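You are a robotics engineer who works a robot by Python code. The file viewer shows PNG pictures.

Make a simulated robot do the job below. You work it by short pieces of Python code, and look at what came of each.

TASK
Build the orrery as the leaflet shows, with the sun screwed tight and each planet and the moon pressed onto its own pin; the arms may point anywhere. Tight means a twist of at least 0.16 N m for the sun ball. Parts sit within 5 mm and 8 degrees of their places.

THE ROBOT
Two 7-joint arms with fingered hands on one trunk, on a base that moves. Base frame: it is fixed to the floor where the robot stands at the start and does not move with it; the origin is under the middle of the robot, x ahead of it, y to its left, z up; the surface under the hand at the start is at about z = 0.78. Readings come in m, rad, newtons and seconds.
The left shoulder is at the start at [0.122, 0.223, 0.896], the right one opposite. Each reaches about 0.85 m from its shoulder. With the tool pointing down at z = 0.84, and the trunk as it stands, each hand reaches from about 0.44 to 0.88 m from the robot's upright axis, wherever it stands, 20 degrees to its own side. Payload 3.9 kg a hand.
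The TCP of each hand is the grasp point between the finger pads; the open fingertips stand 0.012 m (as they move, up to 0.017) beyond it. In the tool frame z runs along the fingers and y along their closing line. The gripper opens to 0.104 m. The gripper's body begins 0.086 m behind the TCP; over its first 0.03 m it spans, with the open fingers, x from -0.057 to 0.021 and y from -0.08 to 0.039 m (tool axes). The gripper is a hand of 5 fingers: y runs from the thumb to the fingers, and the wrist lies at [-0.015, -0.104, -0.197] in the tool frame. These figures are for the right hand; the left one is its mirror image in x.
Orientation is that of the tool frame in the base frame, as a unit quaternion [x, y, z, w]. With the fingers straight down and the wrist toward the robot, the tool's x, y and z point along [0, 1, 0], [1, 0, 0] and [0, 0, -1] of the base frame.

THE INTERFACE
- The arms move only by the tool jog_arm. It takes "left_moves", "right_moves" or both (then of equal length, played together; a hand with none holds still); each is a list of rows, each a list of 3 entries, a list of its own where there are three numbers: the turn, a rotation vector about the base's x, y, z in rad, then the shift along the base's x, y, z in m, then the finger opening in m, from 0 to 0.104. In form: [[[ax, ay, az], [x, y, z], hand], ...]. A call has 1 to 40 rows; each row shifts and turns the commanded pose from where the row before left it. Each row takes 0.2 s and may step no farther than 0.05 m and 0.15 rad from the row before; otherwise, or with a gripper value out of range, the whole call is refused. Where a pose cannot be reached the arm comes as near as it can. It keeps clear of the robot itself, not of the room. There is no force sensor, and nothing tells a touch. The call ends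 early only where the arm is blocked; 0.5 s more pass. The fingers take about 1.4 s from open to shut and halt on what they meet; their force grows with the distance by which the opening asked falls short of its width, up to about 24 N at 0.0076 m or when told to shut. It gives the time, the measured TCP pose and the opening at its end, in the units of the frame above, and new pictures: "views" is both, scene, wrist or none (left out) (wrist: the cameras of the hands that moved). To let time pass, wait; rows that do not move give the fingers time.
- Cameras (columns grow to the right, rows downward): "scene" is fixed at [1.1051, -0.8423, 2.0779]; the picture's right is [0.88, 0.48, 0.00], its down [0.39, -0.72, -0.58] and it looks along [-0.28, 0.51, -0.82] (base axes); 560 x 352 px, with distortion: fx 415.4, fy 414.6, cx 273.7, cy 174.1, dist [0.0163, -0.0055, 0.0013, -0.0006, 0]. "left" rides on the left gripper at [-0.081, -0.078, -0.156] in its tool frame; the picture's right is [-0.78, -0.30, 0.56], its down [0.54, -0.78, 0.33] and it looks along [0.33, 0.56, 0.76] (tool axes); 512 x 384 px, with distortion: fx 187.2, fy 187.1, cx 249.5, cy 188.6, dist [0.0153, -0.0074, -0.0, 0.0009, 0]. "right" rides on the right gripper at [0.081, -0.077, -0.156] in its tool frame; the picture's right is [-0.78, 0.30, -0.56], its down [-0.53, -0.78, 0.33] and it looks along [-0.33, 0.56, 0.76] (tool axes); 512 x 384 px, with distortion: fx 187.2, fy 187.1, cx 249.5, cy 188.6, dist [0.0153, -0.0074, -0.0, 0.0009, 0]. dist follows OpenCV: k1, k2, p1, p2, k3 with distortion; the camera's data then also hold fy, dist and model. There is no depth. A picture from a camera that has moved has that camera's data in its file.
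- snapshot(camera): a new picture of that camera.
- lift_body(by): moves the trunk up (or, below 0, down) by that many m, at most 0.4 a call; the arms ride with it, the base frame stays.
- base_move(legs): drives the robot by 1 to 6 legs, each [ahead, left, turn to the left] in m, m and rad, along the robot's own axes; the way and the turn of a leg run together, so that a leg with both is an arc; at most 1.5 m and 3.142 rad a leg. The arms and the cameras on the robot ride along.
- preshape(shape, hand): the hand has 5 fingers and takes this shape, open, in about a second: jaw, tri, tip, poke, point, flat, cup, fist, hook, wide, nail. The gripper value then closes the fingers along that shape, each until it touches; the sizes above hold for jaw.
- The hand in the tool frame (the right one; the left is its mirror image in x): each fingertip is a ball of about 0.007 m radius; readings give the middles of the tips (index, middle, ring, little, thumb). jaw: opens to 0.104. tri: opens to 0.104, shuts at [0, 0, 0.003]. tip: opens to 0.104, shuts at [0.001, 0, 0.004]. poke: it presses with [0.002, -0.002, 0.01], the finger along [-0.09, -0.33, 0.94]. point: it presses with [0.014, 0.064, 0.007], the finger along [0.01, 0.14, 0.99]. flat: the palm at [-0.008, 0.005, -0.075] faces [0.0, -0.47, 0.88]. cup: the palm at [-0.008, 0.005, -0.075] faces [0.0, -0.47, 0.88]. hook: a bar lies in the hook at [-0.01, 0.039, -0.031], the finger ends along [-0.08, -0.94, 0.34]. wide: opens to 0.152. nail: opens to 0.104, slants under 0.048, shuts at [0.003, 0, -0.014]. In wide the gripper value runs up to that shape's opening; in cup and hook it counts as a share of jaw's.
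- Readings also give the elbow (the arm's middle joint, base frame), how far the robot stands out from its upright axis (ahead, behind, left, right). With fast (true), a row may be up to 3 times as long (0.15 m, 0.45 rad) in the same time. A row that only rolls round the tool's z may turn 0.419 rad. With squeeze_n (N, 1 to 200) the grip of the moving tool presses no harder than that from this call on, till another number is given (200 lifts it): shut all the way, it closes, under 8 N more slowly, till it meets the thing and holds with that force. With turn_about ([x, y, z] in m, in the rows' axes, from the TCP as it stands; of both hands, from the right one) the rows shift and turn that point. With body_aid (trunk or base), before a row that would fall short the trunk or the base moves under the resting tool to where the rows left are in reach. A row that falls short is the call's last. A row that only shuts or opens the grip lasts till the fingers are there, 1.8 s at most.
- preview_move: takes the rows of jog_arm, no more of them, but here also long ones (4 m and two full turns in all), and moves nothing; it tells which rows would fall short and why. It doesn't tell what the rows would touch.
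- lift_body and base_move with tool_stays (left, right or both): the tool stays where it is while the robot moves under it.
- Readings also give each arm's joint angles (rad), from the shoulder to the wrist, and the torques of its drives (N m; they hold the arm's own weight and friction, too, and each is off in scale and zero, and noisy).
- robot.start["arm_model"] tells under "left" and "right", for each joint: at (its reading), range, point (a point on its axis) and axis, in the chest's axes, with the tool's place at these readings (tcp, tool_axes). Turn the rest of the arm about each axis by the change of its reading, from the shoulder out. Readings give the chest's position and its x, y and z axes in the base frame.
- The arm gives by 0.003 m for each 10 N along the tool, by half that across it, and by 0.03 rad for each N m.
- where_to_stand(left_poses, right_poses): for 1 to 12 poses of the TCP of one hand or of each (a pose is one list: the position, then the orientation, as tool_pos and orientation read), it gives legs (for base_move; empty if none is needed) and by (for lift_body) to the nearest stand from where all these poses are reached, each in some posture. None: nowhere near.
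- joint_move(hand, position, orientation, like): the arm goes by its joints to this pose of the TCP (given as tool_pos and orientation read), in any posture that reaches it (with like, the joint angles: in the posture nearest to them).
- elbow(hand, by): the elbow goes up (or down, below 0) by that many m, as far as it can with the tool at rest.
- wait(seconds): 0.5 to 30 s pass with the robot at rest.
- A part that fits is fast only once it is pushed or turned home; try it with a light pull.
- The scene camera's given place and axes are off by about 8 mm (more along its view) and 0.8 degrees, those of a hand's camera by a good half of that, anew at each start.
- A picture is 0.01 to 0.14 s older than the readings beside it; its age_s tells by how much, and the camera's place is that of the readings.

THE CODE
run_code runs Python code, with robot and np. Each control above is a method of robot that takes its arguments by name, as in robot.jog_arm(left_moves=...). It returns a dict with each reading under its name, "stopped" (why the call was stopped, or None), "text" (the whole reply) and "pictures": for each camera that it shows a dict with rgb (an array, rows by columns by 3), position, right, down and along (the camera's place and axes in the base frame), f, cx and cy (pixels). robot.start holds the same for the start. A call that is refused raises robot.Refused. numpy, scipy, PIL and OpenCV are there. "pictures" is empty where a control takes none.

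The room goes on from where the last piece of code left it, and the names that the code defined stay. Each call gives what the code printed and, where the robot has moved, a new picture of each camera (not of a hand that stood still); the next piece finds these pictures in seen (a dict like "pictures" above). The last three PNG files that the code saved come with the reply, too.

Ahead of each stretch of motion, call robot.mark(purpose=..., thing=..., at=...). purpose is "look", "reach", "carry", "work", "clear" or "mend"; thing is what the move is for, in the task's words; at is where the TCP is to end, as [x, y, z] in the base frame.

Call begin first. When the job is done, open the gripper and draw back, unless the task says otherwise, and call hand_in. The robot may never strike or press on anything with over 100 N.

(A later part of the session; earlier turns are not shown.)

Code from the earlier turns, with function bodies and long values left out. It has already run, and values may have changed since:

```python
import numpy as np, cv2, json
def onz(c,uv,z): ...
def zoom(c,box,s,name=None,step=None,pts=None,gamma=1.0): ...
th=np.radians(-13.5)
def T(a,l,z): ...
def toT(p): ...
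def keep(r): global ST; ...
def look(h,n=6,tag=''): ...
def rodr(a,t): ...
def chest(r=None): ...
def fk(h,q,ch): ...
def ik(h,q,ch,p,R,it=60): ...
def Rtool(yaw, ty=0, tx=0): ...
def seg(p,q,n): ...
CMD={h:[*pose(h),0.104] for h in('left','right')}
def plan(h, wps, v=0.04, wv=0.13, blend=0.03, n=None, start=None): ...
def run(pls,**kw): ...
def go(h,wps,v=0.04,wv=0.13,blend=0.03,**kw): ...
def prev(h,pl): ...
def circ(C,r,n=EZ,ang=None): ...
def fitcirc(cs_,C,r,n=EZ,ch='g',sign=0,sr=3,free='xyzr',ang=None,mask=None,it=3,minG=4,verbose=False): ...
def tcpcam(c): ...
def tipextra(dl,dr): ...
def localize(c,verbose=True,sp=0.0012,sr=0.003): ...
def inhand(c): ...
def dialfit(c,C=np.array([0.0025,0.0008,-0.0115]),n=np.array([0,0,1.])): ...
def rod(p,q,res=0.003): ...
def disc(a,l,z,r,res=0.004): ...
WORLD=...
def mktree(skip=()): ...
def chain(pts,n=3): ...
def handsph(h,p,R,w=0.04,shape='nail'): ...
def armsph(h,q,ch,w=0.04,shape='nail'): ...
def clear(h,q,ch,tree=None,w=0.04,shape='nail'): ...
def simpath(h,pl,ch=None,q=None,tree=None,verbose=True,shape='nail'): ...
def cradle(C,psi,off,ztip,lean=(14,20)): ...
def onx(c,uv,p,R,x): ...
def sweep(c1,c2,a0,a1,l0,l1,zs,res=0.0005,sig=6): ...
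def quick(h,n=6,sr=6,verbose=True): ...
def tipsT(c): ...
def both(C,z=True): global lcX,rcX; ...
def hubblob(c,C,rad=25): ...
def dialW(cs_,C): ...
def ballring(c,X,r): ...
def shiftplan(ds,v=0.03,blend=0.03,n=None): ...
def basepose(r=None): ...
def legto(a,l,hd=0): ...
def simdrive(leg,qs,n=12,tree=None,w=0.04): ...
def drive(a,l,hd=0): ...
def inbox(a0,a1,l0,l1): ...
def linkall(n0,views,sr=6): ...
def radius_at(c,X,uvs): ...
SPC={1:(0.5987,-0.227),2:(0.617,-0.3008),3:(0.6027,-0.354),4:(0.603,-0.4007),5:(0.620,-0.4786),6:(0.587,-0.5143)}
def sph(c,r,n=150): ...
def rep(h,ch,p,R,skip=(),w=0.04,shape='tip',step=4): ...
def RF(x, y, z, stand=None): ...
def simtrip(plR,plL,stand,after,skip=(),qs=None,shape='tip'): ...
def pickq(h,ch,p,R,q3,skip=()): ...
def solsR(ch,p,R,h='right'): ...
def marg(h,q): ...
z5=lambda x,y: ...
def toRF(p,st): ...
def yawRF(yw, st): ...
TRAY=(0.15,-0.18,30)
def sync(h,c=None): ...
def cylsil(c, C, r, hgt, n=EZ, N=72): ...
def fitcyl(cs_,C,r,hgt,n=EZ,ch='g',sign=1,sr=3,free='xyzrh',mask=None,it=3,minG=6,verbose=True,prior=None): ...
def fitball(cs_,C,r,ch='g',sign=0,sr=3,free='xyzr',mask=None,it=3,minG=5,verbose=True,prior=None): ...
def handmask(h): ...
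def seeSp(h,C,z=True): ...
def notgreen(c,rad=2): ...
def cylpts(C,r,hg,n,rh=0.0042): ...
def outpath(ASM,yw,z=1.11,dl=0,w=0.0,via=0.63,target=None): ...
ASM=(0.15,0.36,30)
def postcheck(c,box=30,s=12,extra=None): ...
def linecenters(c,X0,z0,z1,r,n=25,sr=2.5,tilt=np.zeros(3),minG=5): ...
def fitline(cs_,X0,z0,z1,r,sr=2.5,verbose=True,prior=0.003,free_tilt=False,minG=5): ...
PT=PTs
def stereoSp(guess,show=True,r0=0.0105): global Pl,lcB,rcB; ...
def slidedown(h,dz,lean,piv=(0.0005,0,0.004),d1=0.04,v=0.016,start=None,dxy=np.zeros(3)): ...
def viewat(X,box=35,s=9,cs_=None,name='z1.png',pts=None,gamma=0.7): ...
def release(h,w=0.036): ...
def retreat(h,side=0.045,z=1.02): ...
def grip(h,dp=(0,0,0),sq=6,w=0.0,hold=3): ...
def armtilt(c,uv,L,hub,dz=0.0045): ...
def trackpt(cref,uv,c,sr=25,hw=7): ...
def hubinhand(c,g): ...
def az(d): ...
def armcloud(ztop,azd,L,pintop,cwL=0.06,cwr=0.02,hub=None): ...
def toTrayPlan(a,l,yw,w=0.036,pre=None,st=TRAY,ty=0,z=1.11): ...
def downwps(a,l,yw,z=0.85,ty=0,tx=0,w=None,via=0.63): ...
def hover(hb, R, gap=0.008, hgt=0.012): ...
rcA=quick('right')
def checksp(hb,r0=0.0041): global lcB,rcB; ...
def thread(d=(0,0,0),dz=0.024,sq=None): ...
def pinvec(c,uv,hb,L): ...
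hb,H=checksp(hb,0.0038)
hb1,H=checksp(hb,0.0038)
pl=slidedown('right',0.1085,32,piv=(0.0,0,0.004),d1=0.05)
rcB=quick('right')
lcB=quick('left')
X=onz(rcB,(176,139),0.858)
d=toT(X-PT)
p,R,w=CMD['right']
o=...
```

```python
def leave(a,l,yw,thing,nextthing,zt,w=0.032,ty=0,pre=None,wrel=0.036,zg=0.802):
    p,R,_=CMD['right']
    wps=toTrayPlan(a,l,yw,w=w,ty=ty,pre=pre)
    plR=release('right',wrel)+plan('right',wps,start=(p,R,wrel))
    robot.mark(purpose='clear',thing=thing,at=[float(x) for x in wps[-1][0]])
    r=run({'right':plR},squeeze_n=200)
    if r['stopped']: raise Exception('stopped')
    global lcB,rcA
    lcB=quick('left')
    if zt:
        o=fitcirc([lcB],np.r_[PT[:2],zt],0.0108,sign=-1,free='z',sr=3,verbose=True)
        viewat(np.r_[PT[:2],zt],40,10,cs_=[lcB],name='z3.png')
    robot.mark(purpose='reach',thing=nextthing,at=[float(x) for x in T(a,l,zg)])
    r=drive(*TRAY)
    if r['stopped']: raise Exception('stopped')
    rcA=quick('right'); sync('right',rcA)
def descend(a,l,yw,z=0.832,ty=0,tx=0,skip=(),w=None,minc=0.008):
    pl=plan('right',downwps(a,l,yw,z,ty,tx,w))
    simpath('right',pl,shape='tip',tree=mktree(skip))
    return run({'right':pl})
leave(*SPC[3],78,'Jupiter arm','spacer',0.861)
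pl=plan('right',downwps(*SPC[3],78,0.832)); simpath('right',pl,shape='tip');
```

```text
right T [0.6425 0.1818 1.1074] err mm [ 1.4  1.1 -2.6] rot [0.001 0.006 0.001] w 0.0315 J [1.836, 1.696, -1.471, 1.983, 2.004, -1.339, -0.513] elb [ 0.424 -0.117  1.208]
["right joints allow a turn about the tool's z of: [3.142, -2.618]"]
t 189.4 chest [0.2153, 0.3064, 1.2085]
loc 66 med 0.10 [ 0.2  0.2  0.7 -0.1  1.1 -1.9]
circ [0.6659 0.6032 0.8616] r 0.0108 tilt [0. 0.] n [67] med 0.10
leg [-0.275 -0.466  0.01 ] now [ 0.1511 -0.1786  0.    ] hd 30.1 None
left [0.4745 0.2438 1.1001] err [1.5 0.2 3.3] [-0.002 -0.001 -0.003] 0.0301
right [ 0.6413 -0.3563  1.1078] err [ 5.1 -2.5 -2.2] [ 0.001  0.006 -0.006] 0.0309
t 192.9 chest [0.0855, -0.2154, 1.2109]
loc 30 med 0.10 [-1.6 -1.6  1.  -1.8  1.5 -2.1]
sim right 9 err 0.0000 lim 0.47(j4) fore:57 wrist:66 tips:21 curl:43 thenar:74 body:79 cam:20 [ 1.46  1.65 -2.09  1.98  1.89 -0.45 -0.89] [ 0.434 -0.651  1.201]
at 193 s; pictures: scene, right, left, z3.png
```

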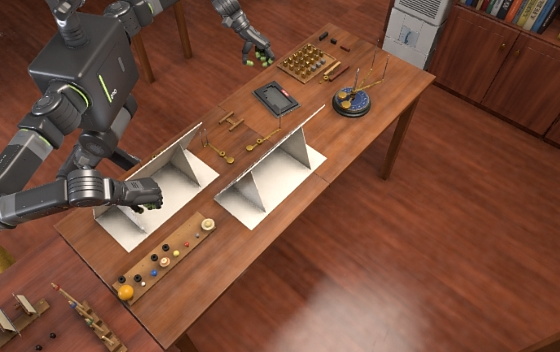

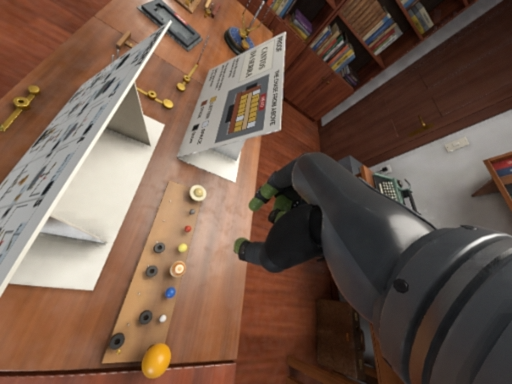

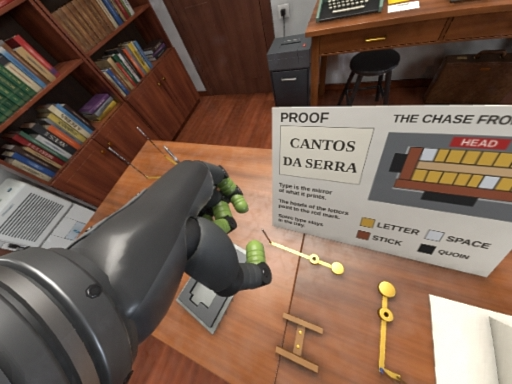

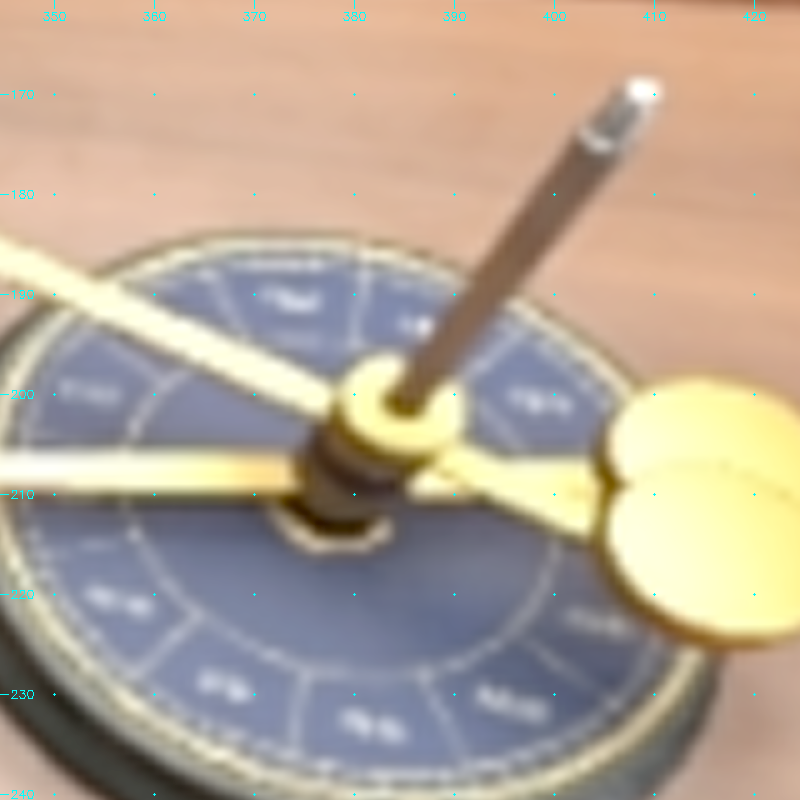

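```python
pl=plan('right',[(T(0.635,SPC[3][1],0.90),Rtool(78),None),(T(*SPC[3],0.832),None,None)]); simpath('right',pl,shape='tip')
r=run({'right':pl})
rcB,C,t=seeSp('right',T(*SPC[3],0.8015))
o=fitcirc([rcA,rcB],C,0.0041,sign=1,free='xyz',sr=2,verbose=True)
```

```text
sim right 9 err 0.0000 lim 0.48(j4) fore:57 wrist:66 tips:21 curl:43 thenar:74 body:79 cam:20 [ 1.46  1.64 -2.08  1.98  1.89 -0.45 -0.89] [ 0.434 -0.651  1.201]
right T [ 0.6042 -0.3564  0.8335] err mm [ 0.7 -0.6  1.5] rot [ 0.001  0.004 -0.003] w 0.0309 J [1.353, 1.649, -1.974, 1.986, 1.894, -0.456, -0.887] elb [ 0.437 -0.648  1.204]
["right joints allow a turn about the tool's z of: [0.0, -3.142]"]
t 195.1 chest [0.0855, -0.215, 1.2091]
loc 31 med 0.06 [ 0.2 -0.8  0.5 -0.4  0.2 -1.2]
circ [ 0.6032 -0.3559  0.8015] r 0.0041 tilt [0. 0.] n [72] med 0.09
in tool [-0.0005 -0.0005  0.0315] tcp [ 0.603  -0.3553  0.833 ] tips [-0.0003  0.0226  0.0036 -0.0004 -0.0238  0.0026]
circ [ 0.6035 -0.3559  0.801 ] r 0.0041 tilt [0. 0.] n [72, 72] med 0.10
at 195 s; pictures: scene, right, z1.png
```

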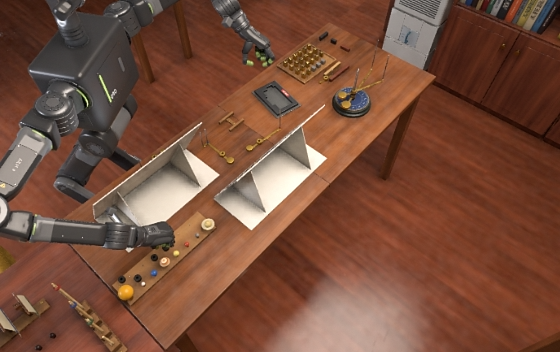

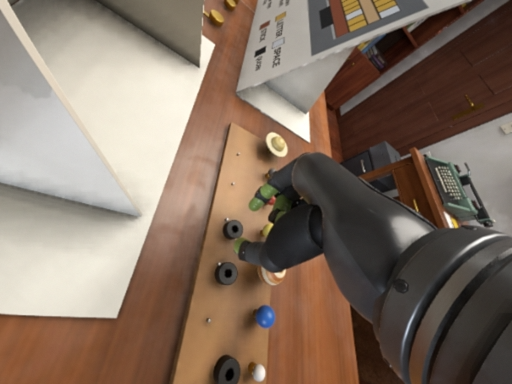

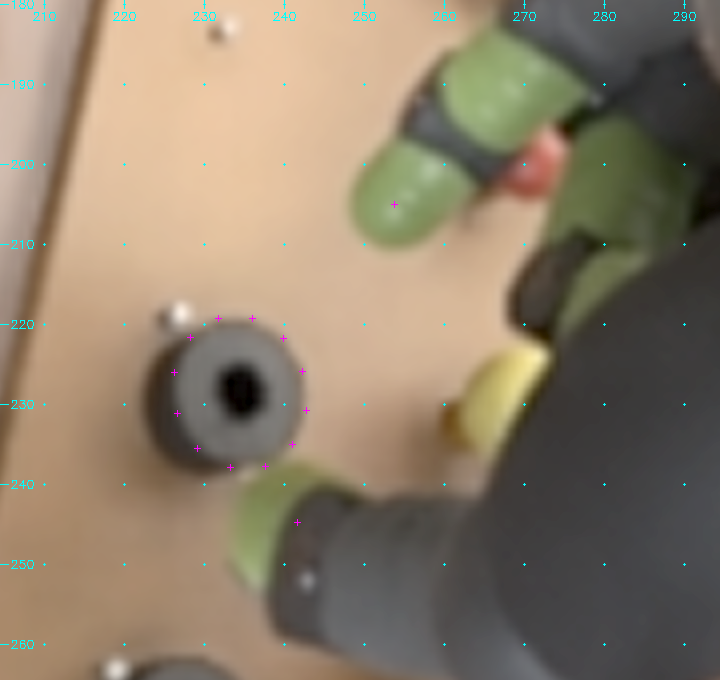

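```python
def godown(t,dz=0.0,sq=6,close=True,hold=2,v=0.012):
    p,R,w=CMD['right']
    tg=p+R@np.array([t[0],t[1],t[2]+dz]); 
    pl=plan('right',[(p+R@np.array([t[0],t[1],t[2]*0.45]),None,None),(tg,None,None)],v=v,blend=0.006)
    pl=pl[:-1]+[((pl[-2][0]+2*tg)/3,R,w),pl[-1]]
    if close: pl=pl+[pl[-1]]+[(tg,R,0.0)]*(1+hold)
    return run({'right':pl},squeeze_n=sq)
r=godown(t,-0.0003)
rc2,C2,t2=seeSp('right',C)
```

```text
right T [ 0.6057 -0.3561  0.8029] err mm [1.8 0.4 2.1] rot [ 0.001  0.006 -0.003] w 0.0142 J [1.302, 1.583, -2.023, 1.92, 1.986, -0.363, -0.995] elb [ 0.455 -0.641  1.195]
["right joints allow a turn about the tool's z of: [0.0, -3.142]"]
t 198.3 chest [0.0853, -0.2149, 1.2091]
loc 13 med 0.10 [ 0.1 -0.8  0.5  0.4 -1.2  0.4]
circ [ 0.6031 -0.3579  0.8015] r 0.0041 tilt [0. 0.] n [72] med 0.18
in tool [ 0.0005 -0.0014  0.0007] tcp [ 0.6038 -0.3566  0.8022] tips [ 0.0006  0.0139  0.0035  0.     -0.0173  0.0027]
at 198 s; pictures: scene, right, z1.png
```

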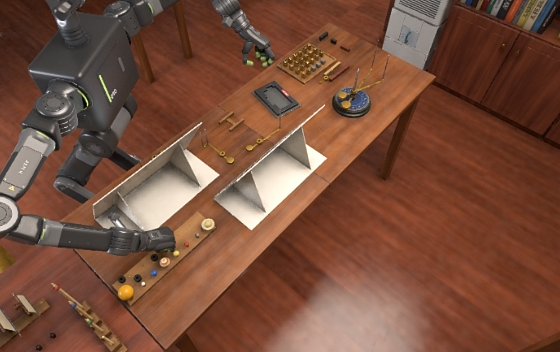

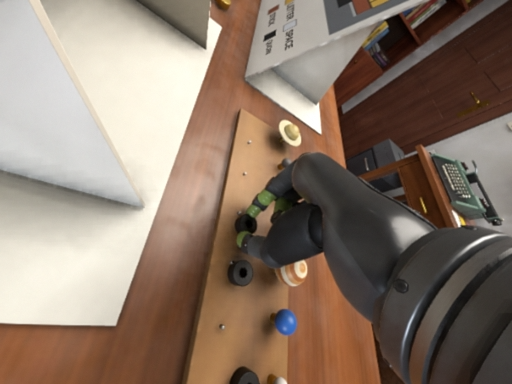

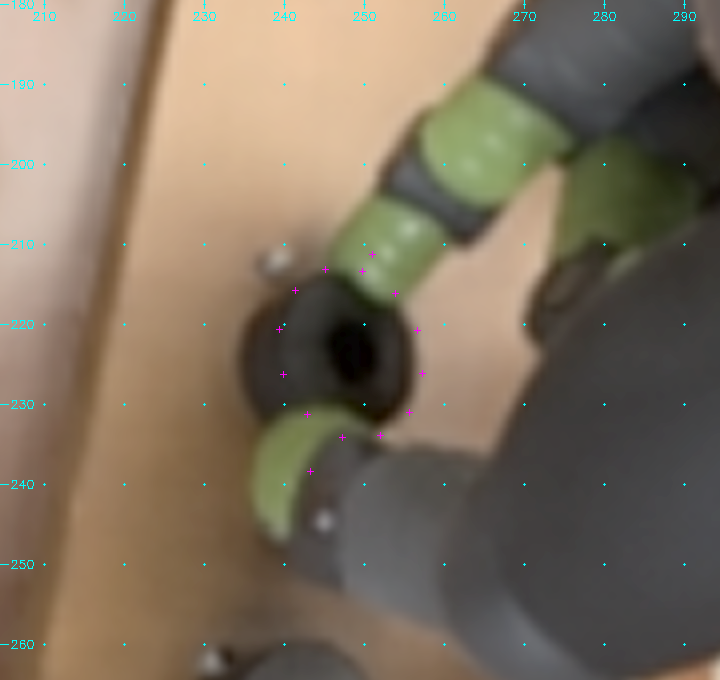

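```python
def bring(hb,zt,yw=30,thing='spacer'):
    global rcA
    robot.mark(purpose='carry',thing=thing,at=[float(x) for x in np.r_[PT[:2],zt]])
    plR=outpath(ASM,yw,via=0.635)
    o=simtrip(plR,None,ASM,{'right':[(PT+[0,0,0.02],Rtool(yw),None)]})
    r=run({'right':plR})
    if r['stopped']: raise Exception('stopped')
    rcA=look('right')
    hb2=fitcirc([inhand(rcA)],hb,0.0041,sign=1,free='xy',sr=3,verbose=False)[0]; print('in hand',hb2,r['right_width'])
    if r['right_width']<0.009 or np.linalg.norm(hb2-hb)>0.003: raise Exception('lost?')
    r=drive(*ASM)
    if r['stopped']: raise Exception('stopped')
    rcA=quick('right'); sync('right',rcA)
    R=Rtool(yw)
    r=go('right',[(hover(hb2,R),R,None)],v=0.035)
    return checksp(hb2)
WORLD.pop('sp3'); OT=mktree()
hb,H=bring(t2,0.875)
```

```text
sim right 20 err 0.0001 lim 0.48(j4) fore:59 wrist:76 tips:16 curl:29 thenar:57 body:65 cam:29 [ 1.82  0.39 -1.59  1.52  1.19 -1.38  1.17] [ 0.592 -0.302  1.279]
drive right tips:79 curl:99 tcp [0.666 0.603 1.11 ]
drive left  tcp [0.472 0.783 1.1  ]
sim right 5 err 0.0000 lim 0.64(j6) tips:20 curl:42 [ 1.64  0.4  -1.7   1.57  1.   -1.24  1.3 ] [0.598 0.237 1.223]
right T [0.6702 0.0661 1.1104] err mm [3.5 1.  0.4] rot [0.002 0.003 0.005] w 0.0131 J [1.866, 0.394, -1.655, 1.527, 1.234, -1.332, 1.185] elb [ 0.591 -0.306  1.296]
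["right joints allow a turn about the tool's z of: [1.571, -2.094]"]
t 203.5 chest [0.0866, -0.2129, 1.2112]
in hand [ 0.0003 -0.001   0.0007] 0.0131
leg [ 0.269  0.467 -0.001] now [0.1506 0.3638 0.    ] hd 29.9 None
left [0.474  0.7878 1.0974] err [0.6 2.3 0.6] [-0.004 -0.001  0.001] 0.0301
right [0.6702 0.6089 1.1094] err [ 3.4  2.4 -0.6] [0.002 0.003 0.008] 0.0131
t 206.5 chest [0.2144, 0.3157, 1.2096]
loc 42 med 0.07 [ 0.1  0.5  0.3  1.   1.6 -2. ]
right T [0.6673 0.6041 0.9976] err mm [0.4 0.7 2. ] rot [-0.001  0.006  0.001] w 0.0131 J [1.693, 0.405, -1.758, 1.59, 1.033, -1.216, 1.337] elb [0.603 0.238 1.238]
["right joints allow a turn about the tool's z of: [1.745, -2.094]"]
t 207.8 chest [0.2128, 0.3122, 1.2103]
loc 49 med 0.06 [ 0.4 -0.9 -1.7  0.4  1.3 -0.9]
loc 70 med 0.06 [-0.5 -0.5 -0.  -1.5  0.1 -1.7]
in hand [0.0006 0.0003 0.0007] hole-tip [-0.0003  0.0007  0.0227] cmd-cam [ 0.0013  0.0001 -0.0027]
at 208 s; pictures: scene, right, left, z1.png
```

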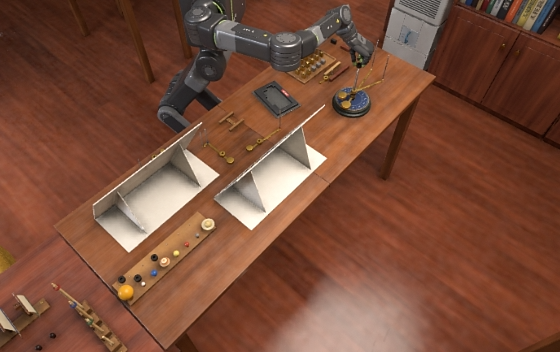

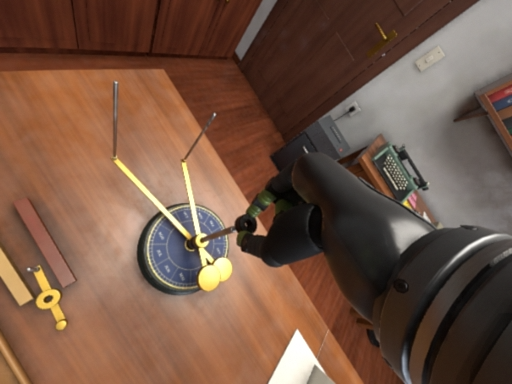

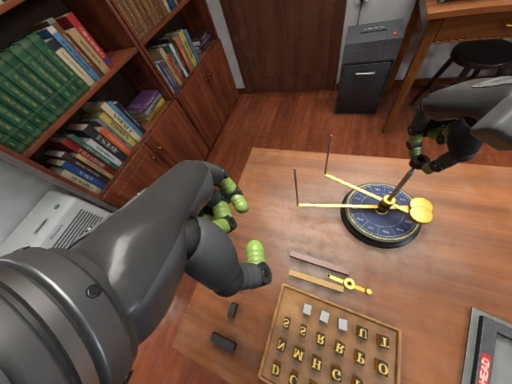

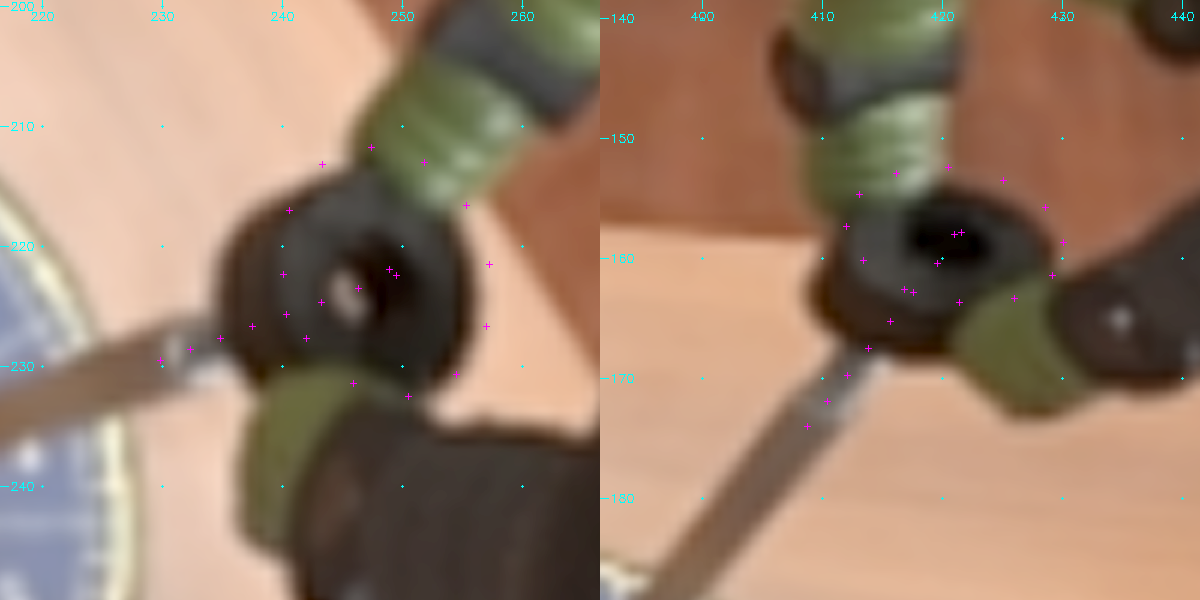

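```python
r=thread(T(0.0003,-0.0005,0),0.025)
hb_,H=checksp(hb)
```

```text
right T [0.6687 0.6039 0.9706] err mm [1.5 1.  0. ] rot [0.002 0.006 0.001] w 0.0131 J [1.644, 0.403, -1.772, 1.581, 0.983, -1.189, 1.358] elb [0.603 0.237 1.224]
["right joints allow a turn about the tool's z of: [1.745, -2.094]"]
t 209.3 chest [0.2123, 0.3122, 1.2103]
loc 51 med 0.07 [ 1.3 -2.5 -1.3 -0.6 -0.4  0. ]
loc 69 med 0.08 [-0.2 -0.7 -0.  -1.7 -0.4 -1.3]
in hand [-0.0023  0.0035  0.0007] hole-tip [ 0.0052 -0.0013 -0.0036] cmd-cam [ 0.0003  0.0008 -0.0014]
at 209 s; pictures: scene, right, z1.png
```

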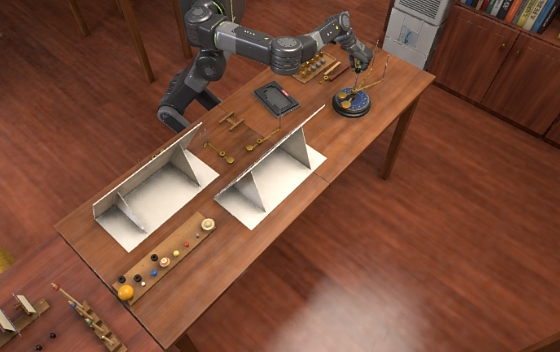

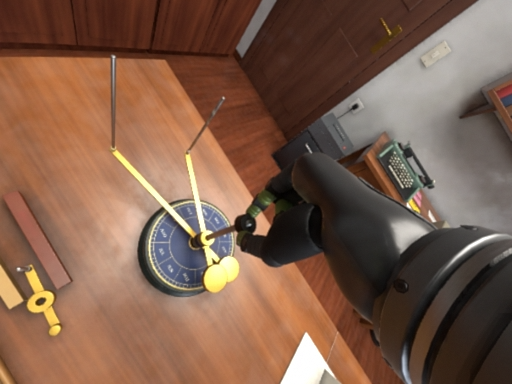

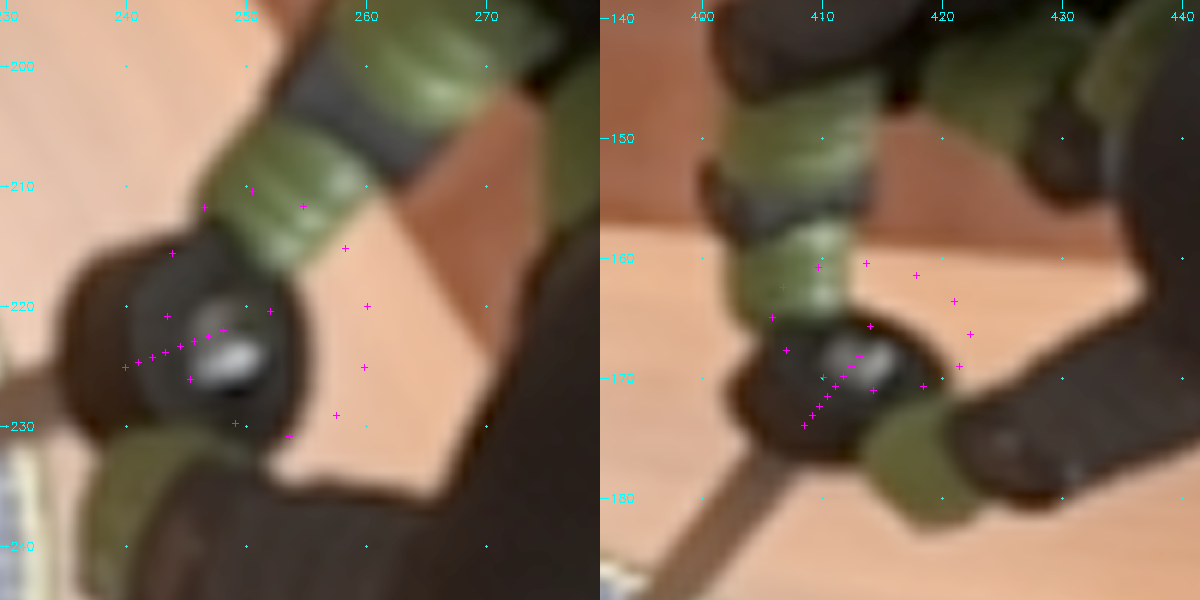

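```python
pl=slidedown('right',0.0975,24)
simpath('right',pl,tree=mktree(('post','base')),shape='tip')
r=run({'right':pl})
rcB=quick('right'); lcB=quick('left')
viewat(np.r_[PT[:2],0.87],30,10,pts=circ(np.r_[PT[:2],0.874],0.0107)[0][::6])
p,R,w=CMD['right']
WORLD['Ep']=np.vstack([seg(T(0.528,0.296,0.785),T(0.528,0.296,0.893),30),circ(T(0.513,0.136,0.793),0.014)[0][::4]])
for yw in (0,15,30):
    print(yw)
    wps=retreat('right',z=0.93)+[(T(0.58,0.44,0.96),Rtool(20,8),None),(T(0.51,0.30,0.95),Rtool(yw),None),(T(0.515,0.20,0.91),None,None),(T(0.519,0.186,0.86),None,None),(T(0.519,0.186,0.793),None,None)]
    pl=plan('right',wps,start=(p,R,0.036))
    q=simpath('right',pl[:3],tree=mktree(('E','post')),shape='tip')
    simpath('right',pl[3:],q=q,tree=mktree(('E',)),shape='tip'); prev('right',pl)
```

```text
sim right 11 err 0.0001 lim 0.81(j3) fore:79 tips:7 curl:36 thenar:61 body:71 [ 1.33  0.57 -1.71  1.54  0.79 -0.69  1.5 ] [0.597 0.179 1.136]
right T [0.6682 0.6021 0.8743] err mm [0.2 0.6 1.8] rot [-0.     0.002 -0.002] w 0.0132 J [1.326, 0.572, -1.703, 1.55, 0.778, -0.696, 1.501] elb [0.6   0.174 1.134]
["right joints allow a turn about the tool's z of: [2.094, -0.524]"]
t 211.7 chest [0.212, 0.3109, 1.2121]
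loc 29 med 0.04 [ 1.4 -0.2 -0.3  1.1  1.9 -1.5]
loc 64 med 0.08 [-0.5 -0.2 -0.3 -0.7 -0.1 -2.1]
0
sim right 3 err 0.0000 lim 0.80(j4) fore:79 tips:17 curl:49 thenar:76 [ 1.45  0.73 -1.71  1.72  0.9  -0.77  1.43] [0.6   0.13  1.174]
sim right 15 err 0.0697 lim 0.00(j4) fore:47 tips:11 curl:30 thenar:57 body:60 [ 1.4   1.3  -2.57  2.42 -0.09 -1.34  2.3 ] [ 0.516 -0.045  1.178]
right hand would fall short: row 10, 11, 12, 13, 14 (row 10: joint 4 at its end (1 is at the shoulder); short by 0.037 m and 0.087 rad; another posture of the arm reaches the last pose; with body_aid the robot looks for a place from which the rows are in reach)
15
sim right 3 err 0.0000 lim 0.80(j4) fore:79 tips:17 curl:49 thenar:76 [ 1.45  0.73 -1.71  1.72  0.9  -0.77  1.43] [0.6   0.13  1.174]
sim right 15 err 0.0691 lim 0.00(j4) fore:35 tips:13 curl:32 thenar:65 body:54 [ 1.42  1.45 -2.57  2.4  -0.22 -1.09  2.03] [ 0.481 -0.078  1.188]
right hand would fall short: row 10, 11, 12, 13, 14 (row 10: joint 4 at its end (1 is at the shoulder); short by 0.04 m and 0.035 rad; another posture of the arm reaches the last pose; with body_aid the robot looks for a place from which the rows are in reach)
30
sim right 3 err 0.0000 lim 0.80(j4) fore:79 tips:17 curl:49 thenar:76 [ 1.45  0.73 -1.71  1.72  0.9  -0.77  1.43] [0.6   0.13  1.174]
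sim right 15 err 0.0629 lim 0.00(j4) fore:28 tips:18 curl:28 thenar:60 body:48 [ 1.47  1.58 -2.56  2.36 -0.26 -0.8   1.75] [ 0.446 -0.102  1.195]
right hand would fall short: row 10, 11, 12, 13, 14 (row 10: joint 4 at its end (1 is at the shoulder); short by 0.04 m and 0.052 rad; another posture of the arm reaches the last pose; with body_aid the robot looks for a place from which the rows are in reach)
at 212 s; pictures: scene, right, z1.png
```

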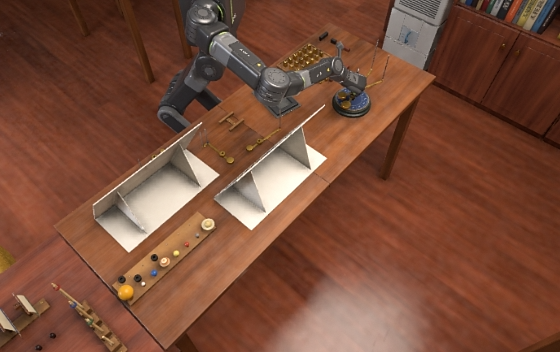

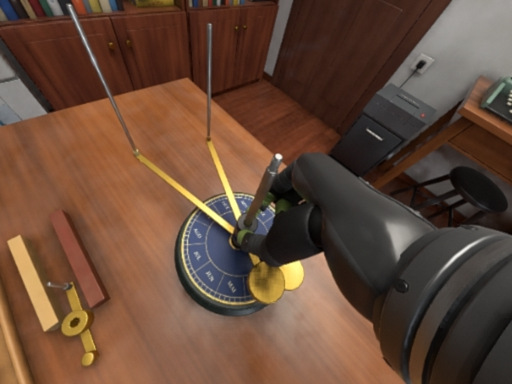

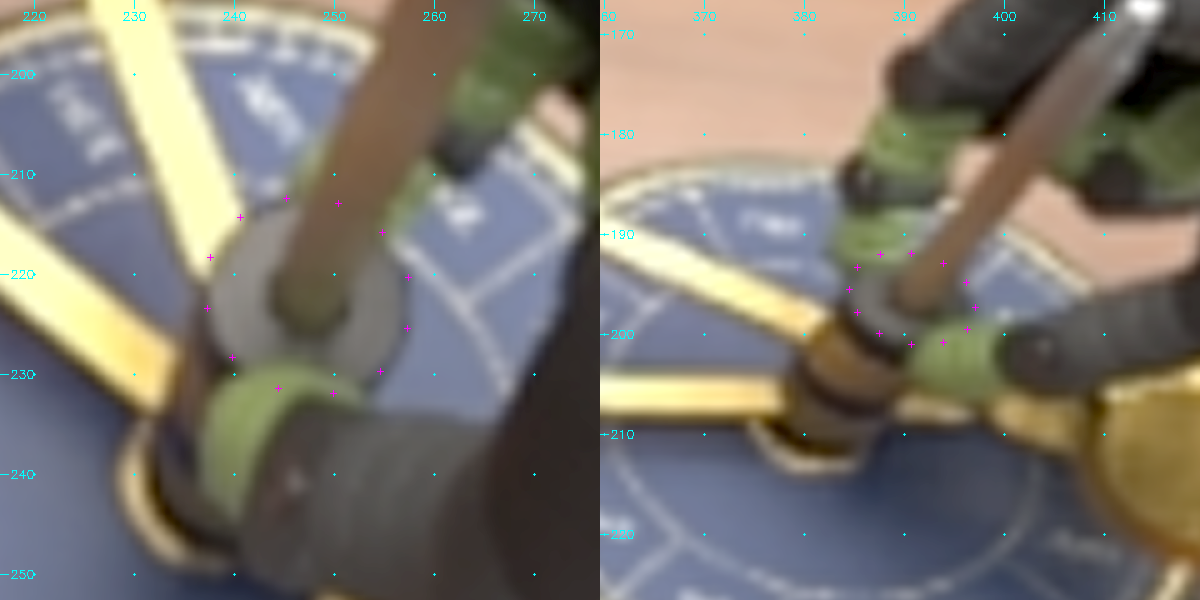

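```python
p,R,w=CMD['right']; q0=np.array(ST['right_joint angles'])
print('shoulder',toT(fk('right',q0,chest())[2][1]))
def chof(st): 
    p_,h0=basepose(); c0=chest(); Rz=rodr([0,0,1],th+np.radians(st[2])-h0); return (T(st[0],st[1],0)+Rz@(c0[0]-p_),Rz@c0[1])
for st in [(0.06,0.31,30),(0.02,0.29,30),(0.04,0.30,15),(0.06,0.36,10),(0.04,0.36,0),(0.0,0.36,10)]:
    ch=chof(st); print(st)
    for yw in (0,20):
        q,e=ik('right',q0,ch,T(0.52,0.30,0.96),Rtool(yw),100)
        s0=(T(0.52,0.30,0.96),Rtool(yw),0.036)
        pl=plan('right',[(T(0.515,0.20,0.91),None,None),(T(0.519,0.186,0.86),None,None),(T(0.519,0.186,0.793),None,None)],start=s0)
        q=simpath('right',pl,ch=ch,q=q,tree=mktree(('E',)),shape='tip')
        pl=plan('right',[(T(0.515,0.20,0.90),None,None),(T(0.52,0.34,0.99),None,None),(T(0.60,0.52,1.03),Rtool(yw+40),None),(PT+[0,0,0.02],Rtool(yw+55,-8),None)],start=pl[-1])
        pl+=slidedown('right',0.10,30,start=pl[-1])
        q=simpath('right',pl,ch=ch,q=q,tree=mktree(('E','Ep','post')),shape='tip')
```

```text
shoulder [0.2776 0.1785 1.2118]
(0.06, 0.31, 30)
sim right 8 err 0.0000 lim 0.10(j4) upper:65 fore:39 tips:22 curl:30 thenar:65 body:61 [ 1.16  1.24 -1.97  2.19  0.23 -1.21  1.99] [ 0.427 -0.083  1.155]
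sim right 28 err 0.0002 lim 0.11(j4) upper:72 fore:46 tips:25 curl:46 body:71 [ 1.29  0.16 -1.27  0.5   1.72 -0.84 -0.21] [0.468 0.254 1.121]
sim right 8 err 0.0000 lim 0.11(j4) fore:37 tips:23 curl:32 thenar:63 body:51 [ 1.21  1.35 -2.04  2.17  0.14 -0.9   1.72] [ 0.409 -0.106  1.171]
sim right 28 err 0.0435 lim 0.12(j4) fore:45 tips:22 curl:41 body:61 [ 1.31  0.1  -1.25  0.34  1.93 -1.09 -0.67] [0.462 0.272 1.127]
(0.02, 0.29, 30)
sim right 8 err 0.0000 lim 0.25(j4) upper:76 fore:49 tips:22 curl:30 thenar:65 body:61 [ 1.2   1.18 -1.93  2.06  0.33 -1.16  1.92] [ 0.401 -0.085  1.153]
sim right 28 err 0.0503 lim 0.21(j4) fore:55 tips:20 curl:39 thenar:74 body:71 [ 1.29  0.07 -1.19  0.33  1.71 -0.89 -0.33] [0.416 0.259 1.122]
sim right 8 err 0.0000 lim 0.25(j4) fore:45 tips:23 curl:32 thenar:63 body:51 [ 1.24  1.27 -1.99  2.05  0.27 -0.85  1.64] [ 0.386 -0.107  1.166]
sim right 28 err 0.0977 lim 0.23(j4) fore:52 tips:32 curl:41 body:61 [ 1.3   0.1  -1.22  0.33  1.9  -1.12 -0.68] [0.42  0.253 1.125]
(0.04, 0.3, 15)
sim right 8 err 0.0000 lim 0.37(j4) fore:57 tips:22 curl:30 thenar:65 body:61 [ 1.25  0.9  -1.92  1.95  0.39 -1.15  1.79] [ 0.369 -0.092  1.133]
sim right 28 err 0.1012 lim 0.05(j2) fore:63 tips:30 curl:27 thenar:78 body:58 [ 1.25 -0.19 -1.19  0.33  1.63 -0.92 -0.33] [0.381 0.246 1.114]
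sim right 8 err 0.0000 lim 0.38(j4) fore:51 tips:23 curl:32 thenar:63 body:51 [ 1.27  0.99 -1.94  1.94  0.38 -0.84  1.47] [ 0.355 -0.115  1.144]
sim right 28 err 0.1441 lim 0.00(j4) fore:56 tips:32 curl:40 body:61 [ 1.32 -0.3  -1.13  0.03  1.8  -1.18 -0.83] [0.368 0.278 1.14 ]
(0.06, 0.36, 10)
sim right 8 err 0.0000 lim 0.31(j4) fore:78 tips:22 curl:30 thenar:65 body:61 [ 1.24  0.99 -1.93  1.99  0.35 -1.05  1.71] [ 0.336 -0.081  1.139]
sim right 28 err 0.0551 lim 0.08(j2) tips:25 curl:38 thenar:74 body:70 [ 1.26 -0.18 -1.18  0.36  1.65 -0.95 -0.39] [0.396 0.276 1.117]
sim right 8 err 0.0000 lim 0.33(j4) fore:67 tips:23 curl:32 thenar:63 body:51 [ 1.27  1.06 -1.95  1.95  0.38 -0.74  1.36] [ 0.321 -0.098  1.151]
sim right 28 err 0.1032 lim 0.10(j2) fore:73 tips:32 curl:41 body:61 [ 1.28 -0.18 -1.21  0.33  1.81 -1.17 -0.73] [0.398 0.274 1.121]
(0.04, 0.36, 0)
sim right 8 err 0.0000 lim 0.53(j4) tips:22 curl:30 thenar:65 body:61 [ 1.28  0.75 -1.9   1.79  0.47 -0.97  1.55] [ 0.292 -0.068  1.131]
sim right 28 err 0.0894 lim 0.00(j2) tips:30 curl:46 body:71 [ 1.36 -0.4  -1.55  0.14  2.11 -0.95 -0.55] [0.339 0.287 1.147]
sim right 8 err 0.0000 lim 0.55(j4) tips:23 curl:32 thenar:63 body:51 [ 1.31  0.81 -1.93  1.75  0.57 -0.67  1.17] [ 0.282 -0.083  1.141]
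sim right 28 err 0.1478 lim 0.00(j2) tips:32 curl:41 body:61 [ 1.32 -0.26 -1.45  0.41  2.05 -1.14 -0.72] [0.353 0.244 1.133]
(0.0, 0.36, 10)
sim right 8 err 0.0000 lim 0.53(j4) tips:22 curl:30 thenar:65 body:61 [ 1.28  0.91 -1.9   1.78  0.48 -0.94  1.59] [ 0.294 -0.062  1.142]
sim right 28 err 0.1305 lim 0.00(j2) tips:30 curl:30 body:57 [ 1.31 -0.3  -1.12  0.03  1.73 -1.01 -0.62] [0.324 0.31  1.136]
sim right 8 err 0.0000 lim 0.56(j4) tips:23 curl:32 thenar:63 body:51 [ 1.31  0.97 -1.93  1.74  0.56 -0.64  1.21] [ 0.283 -0.077  1.151]
sim right 28 err 0.1630 lim 0.14(j2) tips:32 curl:41 body:61 [ 1.28 -0.15 -1.21  0.33  1.83 -1.21 -0.75] [0.342 0.265 1.121]
at 212 s; pictures: none, as the robot has not moved
```

```python
SE=(0.05,0.25,20)
p,R,w=CMD['right']; ywE=10
tg=RF(*toRF(T(0.515,0.195,0.96),SE))
wps=retreat('right',z=0.93)+[(tg,Rtool(yawRF(ywE,SE)),None)]
plR=release('right')+plan('right',wps,start=(p,R,0.036)); print(toT(tg),len(plR))
ch,q,o=simtrip(plR,None,SE,{'right':[(T(0.519,0.186,0.86),Rtool(ywE),None),(T(0.519,0.186,0.793),None,None)]},skip=('E',))
prev('right',plR)
```

```text
[0.6246 0.3897 0.96  ] 10
sim right 10 err 0.0000 lim 0.25(j4) fore:79 tips:11 curl:15 thenar:35 body:19 roll:55 [ 1.61  1.   -1.8   2.26  0.79 -1.36  1.57] [0.577 0.045 1.212]
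drive right tips:54 curl:42 body:61 tcp [0.515 0.195 0.96 ]
drive left  tcp [0.434 0.612 1.099]
sim right 6 err 0.0000 lim 0.27(j4) upper:55 fore:28 tips:24 curl:31 thenar:65 body:56 [ 1.26  0.9  -1.95  2.    0.35 -1.12  1.77] [ 0.412 -0.113  1.135]
every row is in reach
at 212 s; pictures: scene
```

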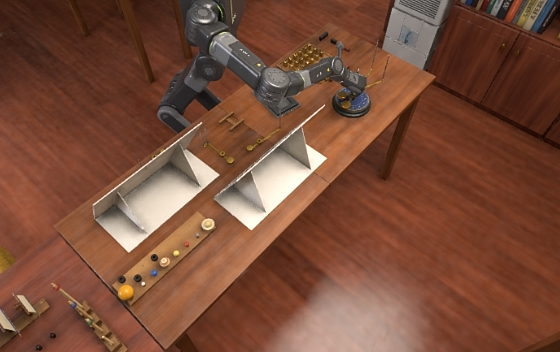

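```python
SE=(0.05,0.33,8)
tg=RF(*toRF(T(0.515,0.195,0.96),SE))
wps=retreat('right',z=0.93)+[(tg,Rtool(yawRF(ywE,SE)),None)]
plR=release('right')+plan('right',wps,start=(p,R,0.036)); print(toT(tg),len(plR))
ch,q,o=simtrip(plR,None,SE,{'right':[(T(0.519,0.186,0.86),Rtool(ywE),None),(T(0.519,0.186,0.793),None,None)]},skip=('E',))
```

```text
[0.6388 0.4121 0.96  ] 9
sim right 9 err 0.0000 lim 0.34(j4) fore:79 tips:11 curl:15 thenar:35 body:19 roll:55 [ 1.63  1.   -1.82  2.17  0.83 -1.17  1.34] [0.578 0.047 1.216]
drive right tips:50 curl:35 body:53 tcp [0.515 0.195 0.96 ]
drive left  tcp [0.5   0.604 1.099]
sim right 6 err 0.0000 lim 0.36(j4) fore:69 tips:24 curl:31 thenar:65 body:56 [ 1.27  0.89 -1.93  1.91  0.39 -0.93  1.54] [ 0.332 -0.097  1.138]
at 212 s; pictures: none, as the robot has not moved
```

```python
robot.mark(purpose='clear',thing='spacer',at=[float(x) for x in tg])
r=run({'right':plR},squeeze_n=200)
robot.mark(purpose='reach',thing='Mars arm',at=[float(x) for x in T(0.519,0.186,0.793)])
r=drive(*SE)
rcA=quick('right'); sync('right',rcA)
HE=fitcirc([rcA],T(0.519,0.186,0.7925),0.0108,sign=0,free='xy',sr=4,verbose=True)[0]
viewat(HE,45,8,cs_=[rcA],pts=circ(HE,0.0108)[0][::6])
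```

```text
right T [0.6416 0.4139 0.9599] err mm [ 2.8  1.8 -0.1] rot [ 0.002  0.003 -0.003] w 0.0379 J [1.635, 0.993, -1.827, 2.168, 0.831, -1.161, 1.347] elb [0.582 0.049 1.219]
["right joints allow a turn about the tool's z of: [1.92, -3.84]"]
t 215.7 chest [0.2108, 0.3106, 1.2135]
leg [-0.113  0.004 -0.385] now [0.0428 0.3322 0.    ] hd 8.1 None
left [0.5005 0.6038 1.0983] err [ 6.  -2.   1.5] [-0.002  0.     0.003] 0.03
right [0.5167 0.1959 0.9607] err [ 8.8 -1.7  0.7] [ 0.006 -0.    -0.001] 0.0379
t 217.7 chest [0.0984, 0.313, 1.2126]
loc 100 med 0.07 [ 1.  -0.2  0.8  1.6  1.8  0.6]
circ [0.5189 0.1863 0.7925] r 0.0108 tilt [0. 0.] n [72] med 0.10
at 218 s; pictures: scene, right, left, z1.png
```

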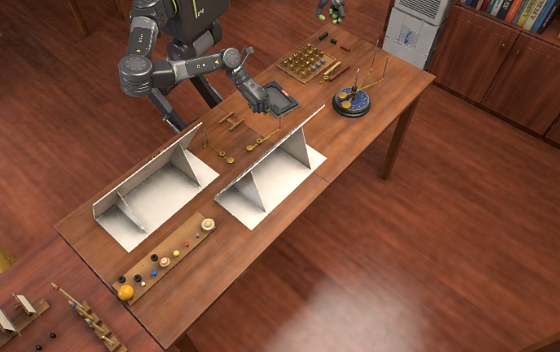

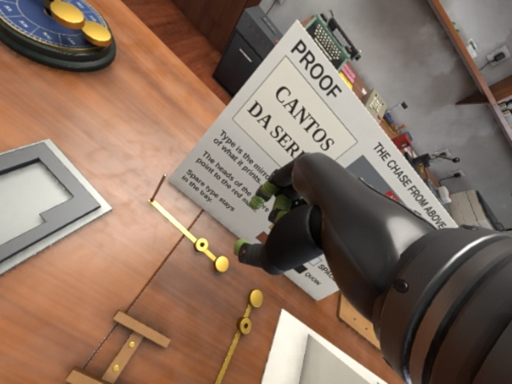

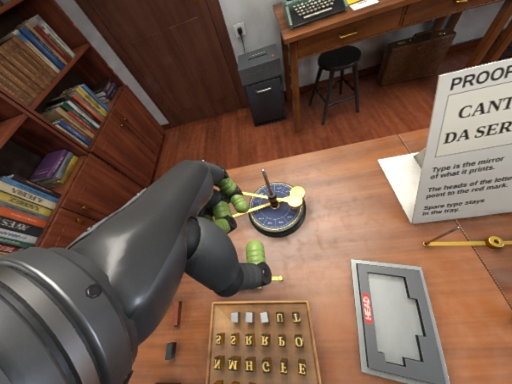

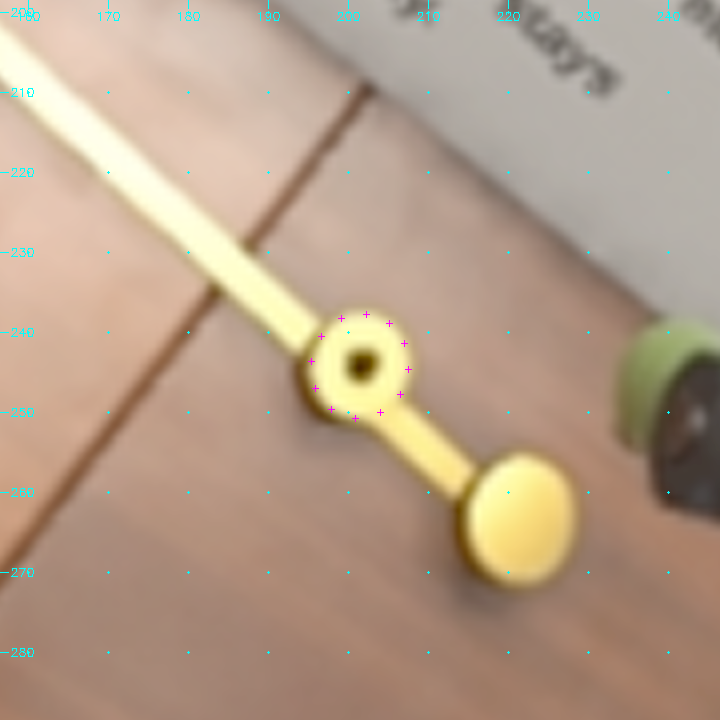

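```python
R=Rtool(ywE)
pl=plan('right',[(HE+[0,0,0.05],R,None),(HE+[0,0,0.02],None,None)],v=0.035)
pl+=[(HE+[0,0,z],R,0.036) for z in (0.012,0.007,0.004)]
simpath('right',pl,tree=mktree(('E',)),shape='tip')
r=run({'right':pl})
rcB=quick('right')
H2=fitcirc([rcB],HE,0.0038,sign=1,free='xy',sr=4,verbose=True)[0]
p,R=tcpcam(rcB); t=(H2-p)@R; print(t, rcB['tips'][[0,4]])
viewat(H2,40,9,cs_=[rcB],pts=circ(H2,0.0108)[0][::6])
```

```text
sim right 9 err 0.0002 lim 0.36(j4) fore:70 tips:24 curl:34 thenar:69 body:58 [ 1.29  0.89 -1.94  1.92  0.4  -0.94  1.55] [ 0.333 -0.098  1.141]
right T [0.5194 0.1853 0.7986] err mm [ 0.5 -1.1  2.1] rot [0.004 0.001 0.   ] w 0.0379 J [1.312, 0.908, -1.937, 1.948, 0.422, -0.944, 1.536] elb [ 0.333 -0.102  1.137]
["right joints allow a turn about the tool's z of: [2.094, -0.698]"]
t 220.8 chest [0.1003, 0.314, 1.2045]
loc 56 med 0.06 [-0.  -1.1 -1.  -2.4  1.4 -0.8]
circ [0.5187 0.1862 0.7925] r 0.0038 tilt [0. 0.] n [72] med 0.19
[-0.0004 -0.0003  0.0044] [[ 0.0005  0.0247  0.004 ]
 [-0.0004 -0.0262  0.003 ]]
at 221 s; pictures: scene, right, z1.png
```

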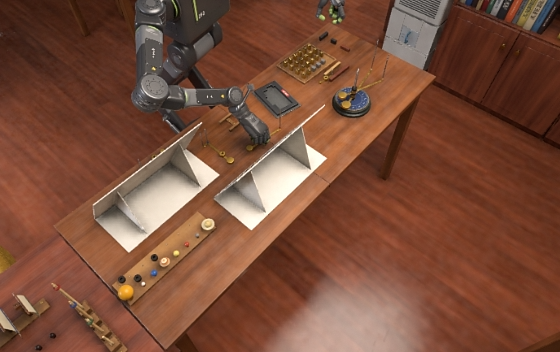

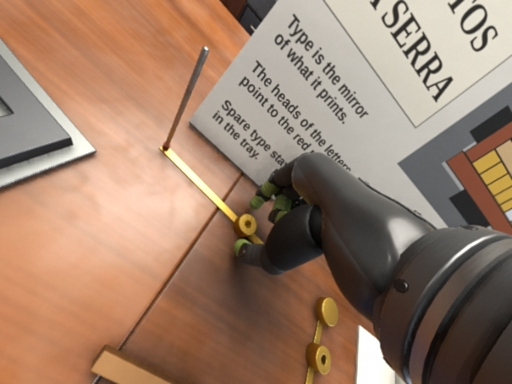

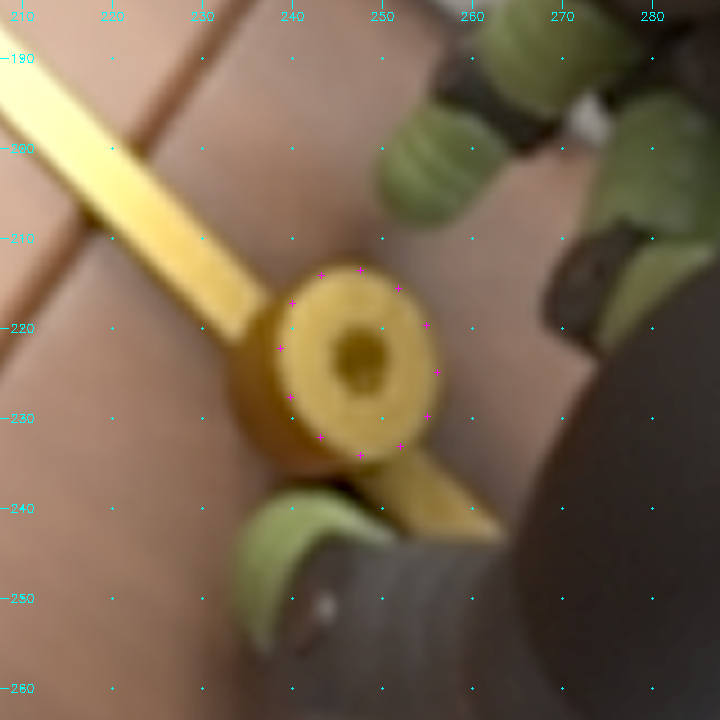

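```python
p,R,w=CMD['right']
r=grip('right',R@np.array([t[0],t[1]+0.0003,t[2]-0.0004]),sq=24,hold=2)
rc0=quick('right')
hb=hubinhand(rc0,np.array([0,0,0.0008])); print(hb, toT(tcpcam(rc0)[0]))
zoom(rc0,(205,180,295,265),8,'z1.png',10,gamma=0.7)
zoom(rc0,(140,125,190,175),10,'z2.png',10,gamma=0.7)
WORLD.pop('E'); WORLD.pop('Ep'); OT=mktree()
ywP=62
tg=RF(*toRF(PT+[0,0,0.065],ASM)); print(toT(tg))
wps=[(T(0.519,0.19,0.86),None,None),(T(0.535,0.27,0.96),None,None),(tg,Rtool(yawRF(ywP,ASM)),None)]
plR=plan('right',wps)
o=simtrip(plR,None,ASM,{'right':[(PT+[0,0,0.02],Rtool(ywP,-7),None)]}); prev('right',plR)
```

```text
right T [0.5202 0.1854 0.7934] err mm [ 1.2 -0.6  0.9] rot [0.004 0.001 0.   ] w 0.0181 J [1.304, 0.904, -1.937, 1.937, 0.415, -0.937, 1.538] elb [ 0.334 -0.1    1.135]
["right joints allow a turn about the tool's z of: [2.094, -0.698]"]
t 223.1 chest [0.1003, 0.3139, 1.2045]
tips [-0.0004  0.0144  0.0033  0.0002 -0.0162  0.0031]
loc 55 med 0.07 [-0.3 -1.9 -0.7 -1.  -2.2 -0.4]
[ 0.0018 -0.0002  0.0008] [0.5193 0.1859 0.7932]
[0.6122 0.365  1.0399]
sim right 11 err 0.0000 lim 0.44(j4) fore:73 tips:45 curl:44 body:64 [ 1.74  0.5  -1.68  1.53  1.37 -0.97  0.57] [0.404 0.017 1.245]
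drive right tips:71 curl:81 tcp [0.666 0.603 1.04 ]
drive left  tcp [0.471 0.783 1.099]
sim right 2 err 0.0000 lim 0.80(j3) tips:20 curl:43 [ 1.7   0.47 -1.77  1.57  1.17 -0.95  0.69] [0.603 0.215 1.234]
every row is in reach
at 223 s; pictures: scene, right, z1.png, z2.png
```

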